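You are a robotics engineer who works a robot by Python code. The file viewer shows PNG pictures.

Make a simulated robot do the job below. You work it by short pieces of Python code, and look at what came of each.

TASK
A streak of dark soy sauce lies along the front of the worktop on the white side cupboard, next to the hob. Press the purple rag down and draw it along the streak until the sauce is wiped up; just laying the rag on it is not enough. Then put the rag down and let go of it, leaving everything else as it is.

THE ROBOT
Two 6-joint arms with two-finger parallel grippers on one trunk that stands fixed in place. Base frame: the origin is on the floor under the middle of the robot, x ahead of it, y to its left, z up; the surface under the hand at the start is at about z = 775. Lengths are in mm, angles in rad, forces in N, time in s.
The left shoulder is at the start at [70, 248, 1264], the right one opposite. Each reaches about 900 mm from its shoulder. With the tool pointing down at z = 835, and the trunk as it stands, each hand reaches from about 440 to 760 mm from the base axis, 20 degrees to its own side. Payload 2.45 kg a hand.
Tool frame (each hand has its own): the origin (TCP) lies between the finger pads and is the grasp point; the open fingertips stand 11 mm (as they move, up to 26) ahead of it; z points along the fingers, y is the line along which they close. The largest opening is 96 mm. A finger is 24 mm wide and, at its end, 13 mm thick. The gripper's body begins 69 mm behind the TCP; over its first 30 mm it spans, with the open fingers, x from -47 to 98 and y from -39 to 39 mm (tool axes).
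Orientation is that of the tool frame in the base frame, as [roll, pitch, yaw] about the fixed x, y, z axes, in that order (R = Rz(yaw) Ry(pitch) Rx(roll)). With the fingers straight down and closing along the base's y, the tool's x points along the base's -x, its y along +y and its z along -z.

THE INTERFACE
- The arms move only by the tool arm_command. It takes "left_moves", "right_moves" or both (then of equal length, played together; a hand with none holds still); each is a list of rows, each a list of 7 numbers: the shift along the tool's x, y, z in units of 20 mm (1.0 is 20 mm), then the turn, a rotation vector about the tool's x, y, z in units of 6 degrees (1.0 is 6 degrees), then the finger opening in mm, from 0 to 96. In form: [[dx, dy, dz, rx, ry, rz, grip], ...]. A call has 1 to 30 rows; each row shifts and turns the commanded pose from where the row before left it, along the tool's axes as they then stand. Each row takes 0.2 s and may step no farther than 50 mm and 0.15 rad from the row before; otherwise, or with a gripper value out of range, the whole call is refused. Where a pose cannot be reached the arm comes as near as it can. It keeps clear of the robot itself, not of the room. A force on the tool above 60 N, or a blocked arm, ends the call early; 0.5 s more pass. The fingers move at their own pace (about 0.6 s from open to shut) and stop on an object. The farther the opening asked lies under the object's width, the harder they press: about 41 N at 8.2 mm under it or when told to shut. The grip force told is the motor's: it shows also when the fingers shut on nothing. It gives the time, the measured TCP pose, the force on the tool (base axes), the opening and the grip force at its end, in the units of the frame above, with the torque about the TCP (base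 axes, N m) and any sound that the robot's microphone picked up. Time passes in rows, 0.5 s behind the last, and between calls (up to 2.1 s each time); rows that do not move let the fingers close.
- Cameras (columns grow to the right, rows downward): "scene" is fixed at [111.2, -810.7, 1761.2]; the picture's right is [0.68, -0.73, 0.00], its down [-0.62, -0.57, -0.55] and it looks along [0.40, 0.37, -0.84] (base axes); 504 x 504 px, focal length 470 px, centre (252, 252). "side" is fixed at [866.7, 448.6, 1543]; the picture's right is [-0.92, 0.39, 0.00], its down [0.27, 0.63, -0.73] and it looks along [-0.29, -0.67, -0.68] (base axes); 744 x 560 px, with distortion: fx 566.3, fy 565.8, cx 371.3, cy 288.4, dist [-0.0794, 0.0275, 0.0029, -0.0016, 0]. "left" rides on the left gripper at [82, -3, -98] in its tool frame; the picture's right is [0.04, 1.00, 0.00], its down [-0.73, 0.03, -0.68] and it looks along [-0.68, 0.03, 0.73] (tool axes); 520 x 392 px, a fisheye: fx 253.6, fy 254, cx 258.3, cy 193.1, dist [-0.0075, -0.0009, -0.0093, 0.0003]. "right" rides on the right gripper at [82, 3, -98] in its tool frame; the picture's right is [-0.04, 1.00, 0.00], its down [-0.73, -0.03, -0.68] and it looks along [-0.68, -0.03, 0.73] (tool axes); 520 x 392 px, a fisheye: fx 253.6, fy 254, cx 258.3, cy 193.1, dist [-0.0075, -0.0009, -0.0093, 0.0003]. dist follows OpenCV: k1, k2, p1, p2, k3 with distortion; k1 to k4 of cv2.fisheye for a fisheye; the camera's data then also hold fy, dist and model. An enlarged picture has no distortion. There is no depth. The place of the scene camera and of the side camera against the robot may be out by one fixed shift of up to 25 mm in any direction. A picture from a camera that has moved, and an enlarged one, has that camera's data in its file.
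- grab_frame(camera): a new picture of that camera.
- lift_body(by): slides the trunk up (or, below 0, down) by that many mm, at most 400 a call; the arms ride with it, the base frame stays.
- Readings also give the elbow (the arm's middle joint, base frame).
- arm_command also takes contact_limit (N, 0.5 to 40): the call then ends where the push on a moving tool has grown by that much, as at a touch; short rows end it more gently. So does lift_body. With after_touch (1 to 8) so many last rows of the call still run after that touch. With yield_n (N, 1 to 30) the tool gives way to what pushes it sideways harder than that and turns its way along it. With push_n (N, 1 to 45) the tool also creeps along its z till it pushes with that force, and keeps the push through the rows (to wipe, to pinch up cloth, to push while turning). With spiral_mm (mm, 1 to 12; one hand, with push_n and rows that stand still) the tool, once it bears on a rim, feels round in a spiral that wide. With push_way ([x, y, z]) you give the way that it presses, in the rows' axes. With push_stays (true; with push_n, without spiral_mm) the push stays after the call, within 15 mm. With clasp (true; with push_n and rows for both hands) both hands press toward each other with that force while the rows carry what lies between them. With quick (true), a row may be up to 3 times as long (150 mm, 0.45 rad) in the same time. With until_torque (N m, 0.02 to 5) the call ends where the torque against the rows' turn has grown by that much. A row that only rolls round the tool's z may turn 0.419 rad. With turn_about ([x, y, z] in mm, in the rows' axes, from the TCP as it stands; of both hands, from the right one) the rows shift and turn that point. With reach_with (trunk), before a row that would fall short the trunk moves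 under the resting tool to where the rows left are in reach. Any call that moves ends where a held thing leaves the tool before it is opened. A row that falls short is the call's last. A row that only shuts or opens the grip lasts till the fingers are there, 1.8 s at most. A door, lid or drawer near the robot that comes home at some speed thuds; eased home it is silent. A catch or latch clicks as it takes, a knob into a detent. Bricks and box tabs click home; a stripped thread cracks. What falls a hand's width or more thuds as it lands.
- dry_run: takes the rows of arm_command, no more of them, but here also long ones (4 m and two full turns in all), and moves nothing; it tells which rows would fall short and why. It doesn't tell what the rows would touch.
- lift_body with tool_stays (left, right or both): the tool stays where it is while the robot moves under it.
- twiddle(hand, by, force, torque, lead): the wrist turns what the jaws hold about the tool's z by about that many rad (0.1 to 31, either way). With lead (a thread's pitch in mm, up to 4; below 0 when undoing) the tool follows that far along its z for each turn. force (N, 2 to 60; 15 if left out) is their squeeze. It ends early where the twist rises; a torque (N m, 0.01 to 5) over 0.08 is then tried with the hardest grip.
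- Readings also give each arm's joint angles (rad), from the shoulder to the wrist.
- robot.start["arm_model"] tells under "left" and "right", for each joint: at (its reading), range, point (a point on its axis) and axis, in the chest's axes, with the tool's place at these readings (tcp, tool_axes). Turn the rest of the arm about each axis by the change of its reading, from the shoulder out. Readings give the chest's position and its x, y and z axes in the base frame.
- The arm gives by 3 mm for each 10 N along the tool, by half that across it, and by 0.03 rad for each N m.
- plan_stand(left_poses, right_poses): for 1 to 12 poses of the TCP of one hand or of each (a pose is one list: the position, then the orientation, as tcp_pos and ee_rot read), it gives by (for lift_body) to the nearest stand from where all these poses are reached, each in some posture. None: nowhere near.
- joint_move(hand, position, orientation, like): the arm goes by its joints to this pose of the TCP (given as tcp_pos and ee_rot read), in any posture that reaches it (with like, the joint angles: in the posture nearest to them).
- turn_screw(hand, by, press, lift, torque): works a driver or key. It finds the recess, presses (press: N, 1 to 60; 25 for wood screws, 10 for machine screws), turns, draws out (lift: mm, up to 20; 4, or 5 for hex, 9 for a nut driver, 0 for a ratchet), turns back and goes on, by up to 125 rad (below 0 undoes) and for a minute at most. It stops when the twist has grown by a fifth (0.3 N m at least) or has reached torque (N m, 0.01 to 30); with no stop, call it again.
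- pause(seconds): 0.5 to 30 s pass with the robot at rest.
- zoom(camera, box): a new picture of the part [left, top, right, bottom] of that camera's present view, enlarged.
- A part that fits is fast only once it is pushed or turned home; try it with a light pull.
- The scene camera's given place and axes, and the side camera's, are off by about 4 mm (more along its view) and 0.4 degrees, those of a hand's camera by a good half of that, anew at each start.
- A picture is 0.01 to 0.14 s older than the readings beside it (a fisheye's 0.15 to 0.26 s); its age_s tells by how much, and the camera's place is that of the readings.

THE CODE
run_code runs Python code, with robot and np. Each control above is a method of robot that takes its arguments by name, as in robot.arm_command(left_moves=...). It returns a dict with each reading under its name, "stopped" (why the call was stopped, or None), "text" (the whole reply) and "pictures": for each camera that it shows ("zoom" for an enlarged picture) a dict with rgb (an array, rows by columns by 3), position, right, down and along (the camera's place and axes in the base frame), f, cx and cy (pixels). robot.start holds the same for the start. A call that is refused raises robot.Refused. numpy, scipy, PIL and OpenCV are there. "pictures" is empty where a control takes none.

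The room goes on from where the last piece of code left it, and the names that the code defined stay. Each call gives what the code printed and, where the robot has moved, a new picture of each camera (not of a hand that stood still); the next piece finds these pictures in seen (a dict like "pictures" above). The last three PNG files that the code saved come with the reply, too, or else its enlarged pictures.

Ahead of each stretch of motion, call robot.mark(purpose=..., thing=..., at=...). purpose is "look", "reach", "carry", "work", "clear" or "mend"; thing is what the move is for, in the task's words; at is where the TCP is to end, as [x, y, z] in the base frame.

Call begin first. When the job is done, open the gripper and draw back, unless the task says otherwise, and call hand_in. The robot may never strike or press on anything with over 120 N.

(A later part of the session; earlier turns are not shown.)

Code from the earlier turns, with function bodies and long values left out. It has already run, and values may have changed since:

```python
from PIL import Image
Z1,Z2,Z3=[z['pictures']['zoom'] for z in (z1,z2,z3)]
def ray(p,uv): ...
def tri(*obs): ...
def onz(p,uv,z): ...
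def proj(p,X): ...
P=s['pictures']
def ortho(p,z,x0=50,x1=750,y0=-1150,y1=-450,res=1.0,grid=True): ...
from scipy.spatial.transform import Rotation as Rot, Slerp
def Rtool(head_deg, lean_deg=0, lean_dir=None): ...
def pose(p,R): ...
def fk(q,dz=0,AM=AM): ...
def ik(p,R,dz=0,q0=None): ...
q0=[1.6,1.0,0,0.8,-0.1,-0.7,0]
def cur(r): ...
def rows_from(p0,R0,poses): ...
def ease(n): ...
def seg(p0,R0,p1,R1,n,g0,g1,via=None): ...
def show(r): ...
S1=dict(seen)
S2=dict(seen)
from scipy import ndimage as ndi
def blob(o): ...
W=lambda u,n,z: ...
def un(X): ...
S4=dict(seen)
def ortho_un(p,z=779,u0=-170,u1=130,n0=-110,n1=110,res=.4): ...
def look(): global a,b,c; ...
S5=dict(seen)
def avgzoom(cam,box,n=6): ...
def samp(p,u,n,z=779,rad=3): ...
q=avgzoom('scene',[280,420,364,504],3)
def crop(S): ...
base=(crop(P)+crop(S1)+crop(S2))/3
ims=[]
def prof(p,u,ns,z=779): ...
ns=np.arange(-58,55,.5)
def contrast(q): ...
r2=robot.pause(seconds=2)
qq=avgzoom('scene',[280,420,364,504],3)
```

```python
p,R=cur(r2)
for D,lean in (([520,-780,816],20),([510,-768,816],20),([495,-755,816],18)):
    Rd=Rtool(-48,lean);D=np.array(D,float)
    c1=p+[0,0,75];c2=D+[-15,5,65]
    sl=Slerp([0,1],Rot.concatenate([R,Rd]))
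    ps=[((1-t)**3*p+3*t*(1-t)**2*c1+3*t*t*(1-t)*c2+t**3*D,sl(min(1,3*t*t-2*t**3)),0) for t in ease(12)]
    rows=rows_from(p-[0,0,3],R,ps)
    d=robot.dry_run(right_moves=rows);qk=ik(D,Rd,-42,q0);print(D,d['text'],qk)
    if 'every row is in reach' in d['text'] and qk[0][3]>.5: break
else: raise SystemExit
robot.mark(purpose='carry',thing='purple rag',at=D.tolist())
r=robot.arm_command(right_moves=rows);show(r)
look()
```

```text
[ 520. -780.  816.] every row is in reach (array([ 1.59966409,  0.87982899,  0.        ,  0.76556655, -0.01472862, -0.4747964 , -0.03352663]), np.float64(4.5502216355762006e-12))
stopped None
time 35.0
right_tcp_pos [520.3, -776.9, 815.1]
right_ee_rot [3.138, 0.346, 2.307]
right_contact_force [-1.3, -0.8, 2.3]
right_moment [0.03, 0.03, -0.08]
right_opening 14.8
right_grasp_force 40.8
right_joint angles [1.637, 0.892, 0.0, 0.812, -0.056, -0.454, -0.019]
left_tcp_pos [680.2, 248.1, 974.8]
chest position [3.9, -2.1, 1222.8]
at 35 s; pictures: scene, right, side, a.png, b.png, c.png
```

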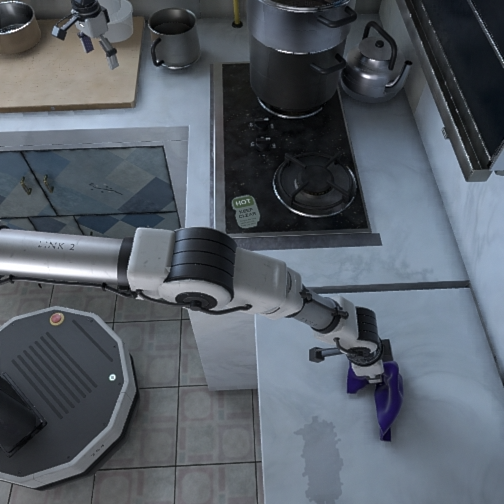

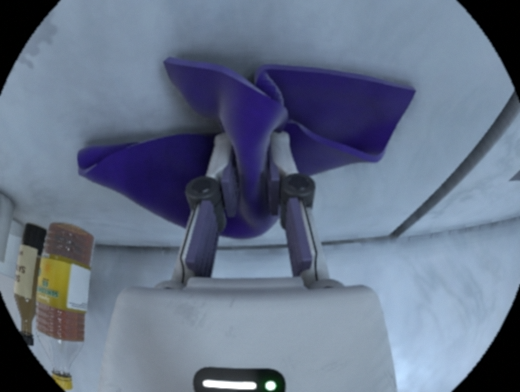

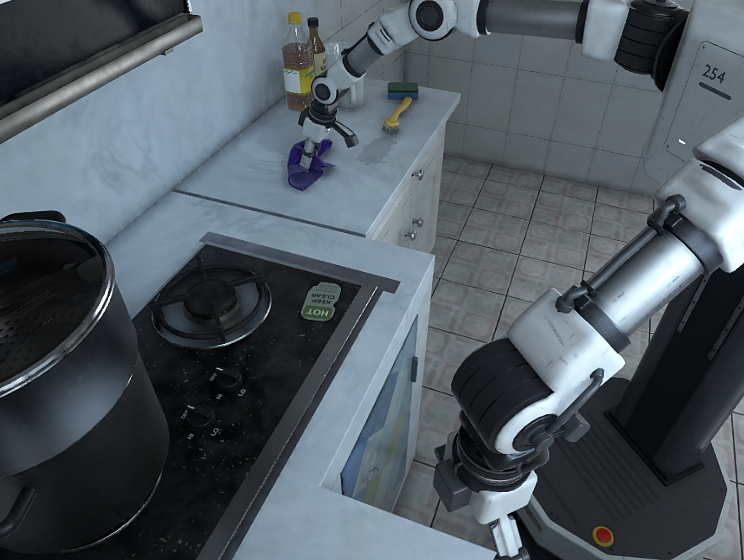

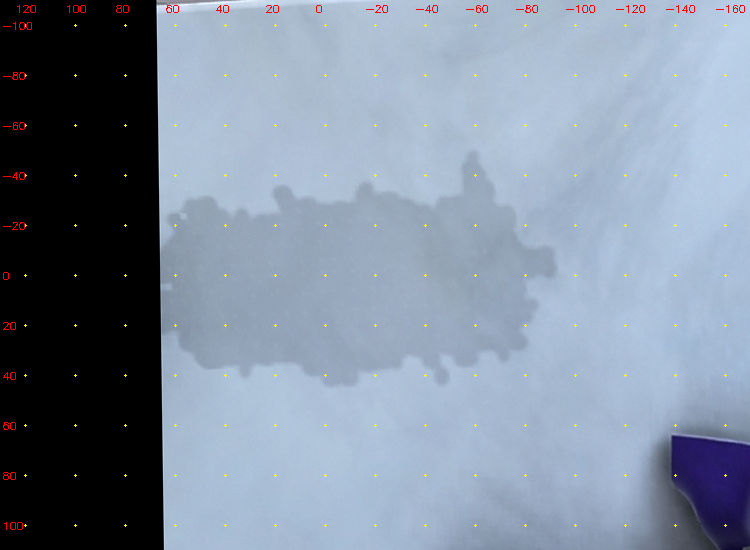

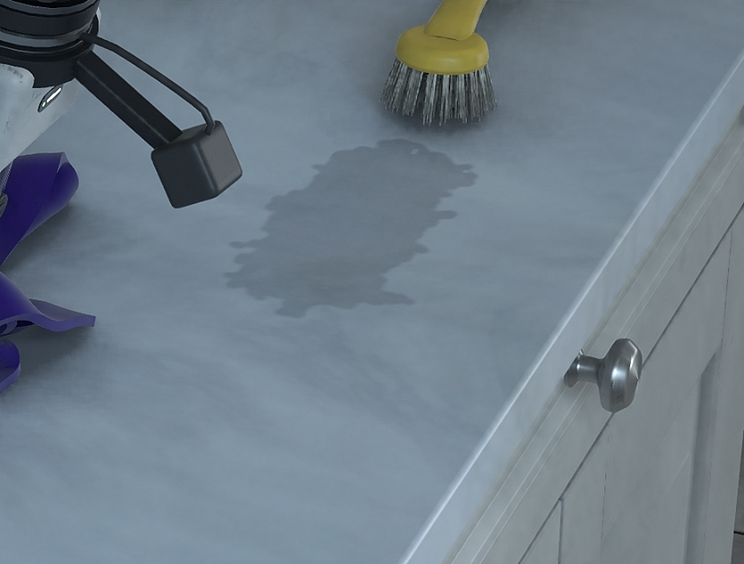

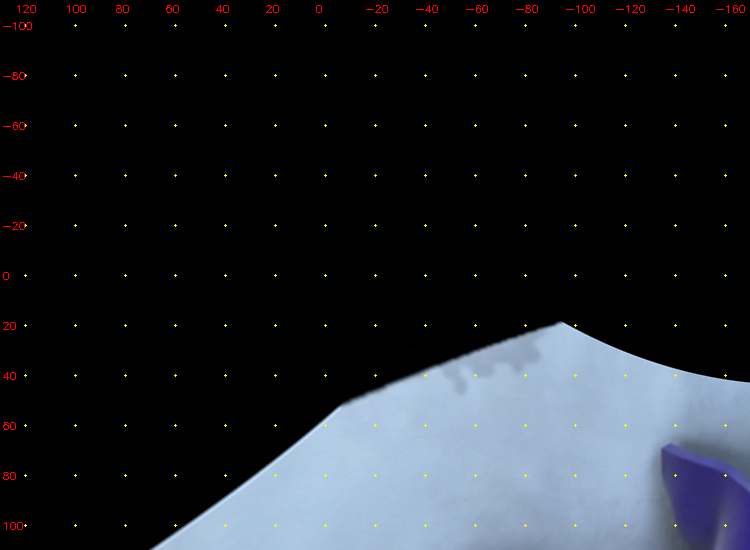

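```python
p,R=cur(r)
rows=[[0,0,-.1,0,0,0,40],[0,0,-.15,0,0,0,65],[0,0,-.4,0,0,0,80],[0,0,-.9,0,0,0,80],[0,0,-1.3,0,0,0,80],[0,0,-1.5,0,0,0,80],[0,0,-1.4,0,0,0,80],[0,0,-1.,0,0,0,80],[0,0,-.5,0,0,0,80]]
d=robot.dry_run(right_moves=rows);print(d['text'])
robot.mark(purpose='clear',thing='purple rag',at=(p+R.apply([0,0,20*sum(x[2] for x in rows)])).tolist())
r=robot.arm_command(right_moves=rows);show(r)
print(contrast(avgzoom('scene',[280,420,364,504],2)))
e=robot.zoom(camera='side',box=[250,60,450,210])['pictures']['zoom']
Image.fromarray(np.hstack([Z2['rgb'],e['rgb']])).save('cmp.png')
```

```text
every row is in reach
stopped None
time 37.3
right_tcp_pos [489.1, -741.4, 952.9]
right_ee_rot [3.138, 0.346, 2.307]
right_contact_force [-0.2, 0.4, 0.0]
right_moment [0.02, 0.0, -0.01]
right_opening 80.1
right_grasp_force 0.0
right_joint angles [2.438, 1.178, 0.0, 1.344, -1.314, -0.693, 0.78]
left_tcp_pos [680.1, 247.6, 974.5]
chest position [4.0, -2.6, 1222.7]
[0.8622, 0.8819, 0.8853, 0.9135]
at 37 s; pictures: scene, right, side, cmp.png
```

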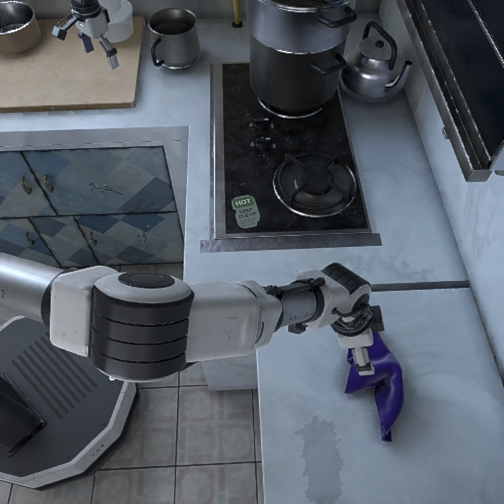

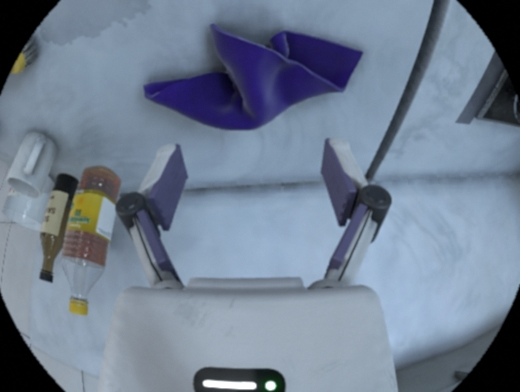

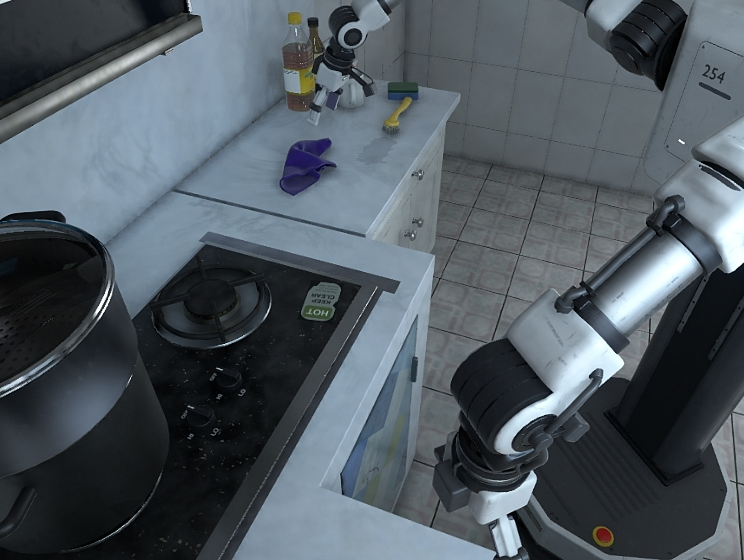

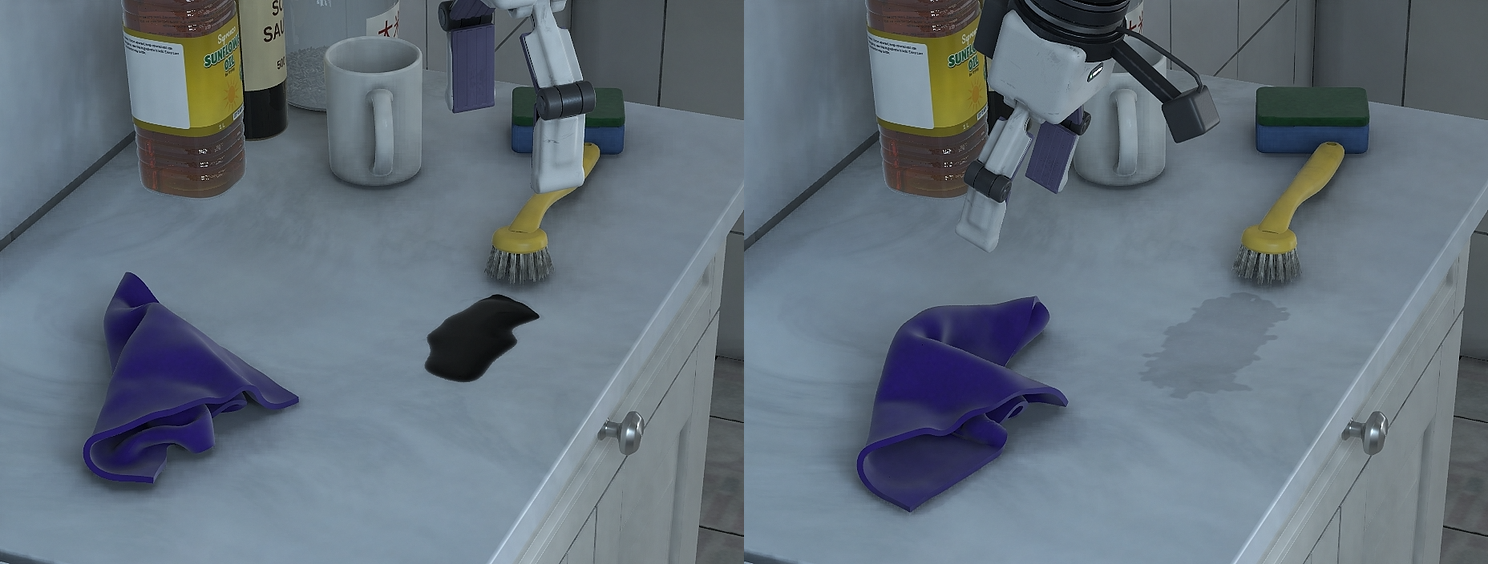

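Request:
hand_in()

```text
Handed in.
```

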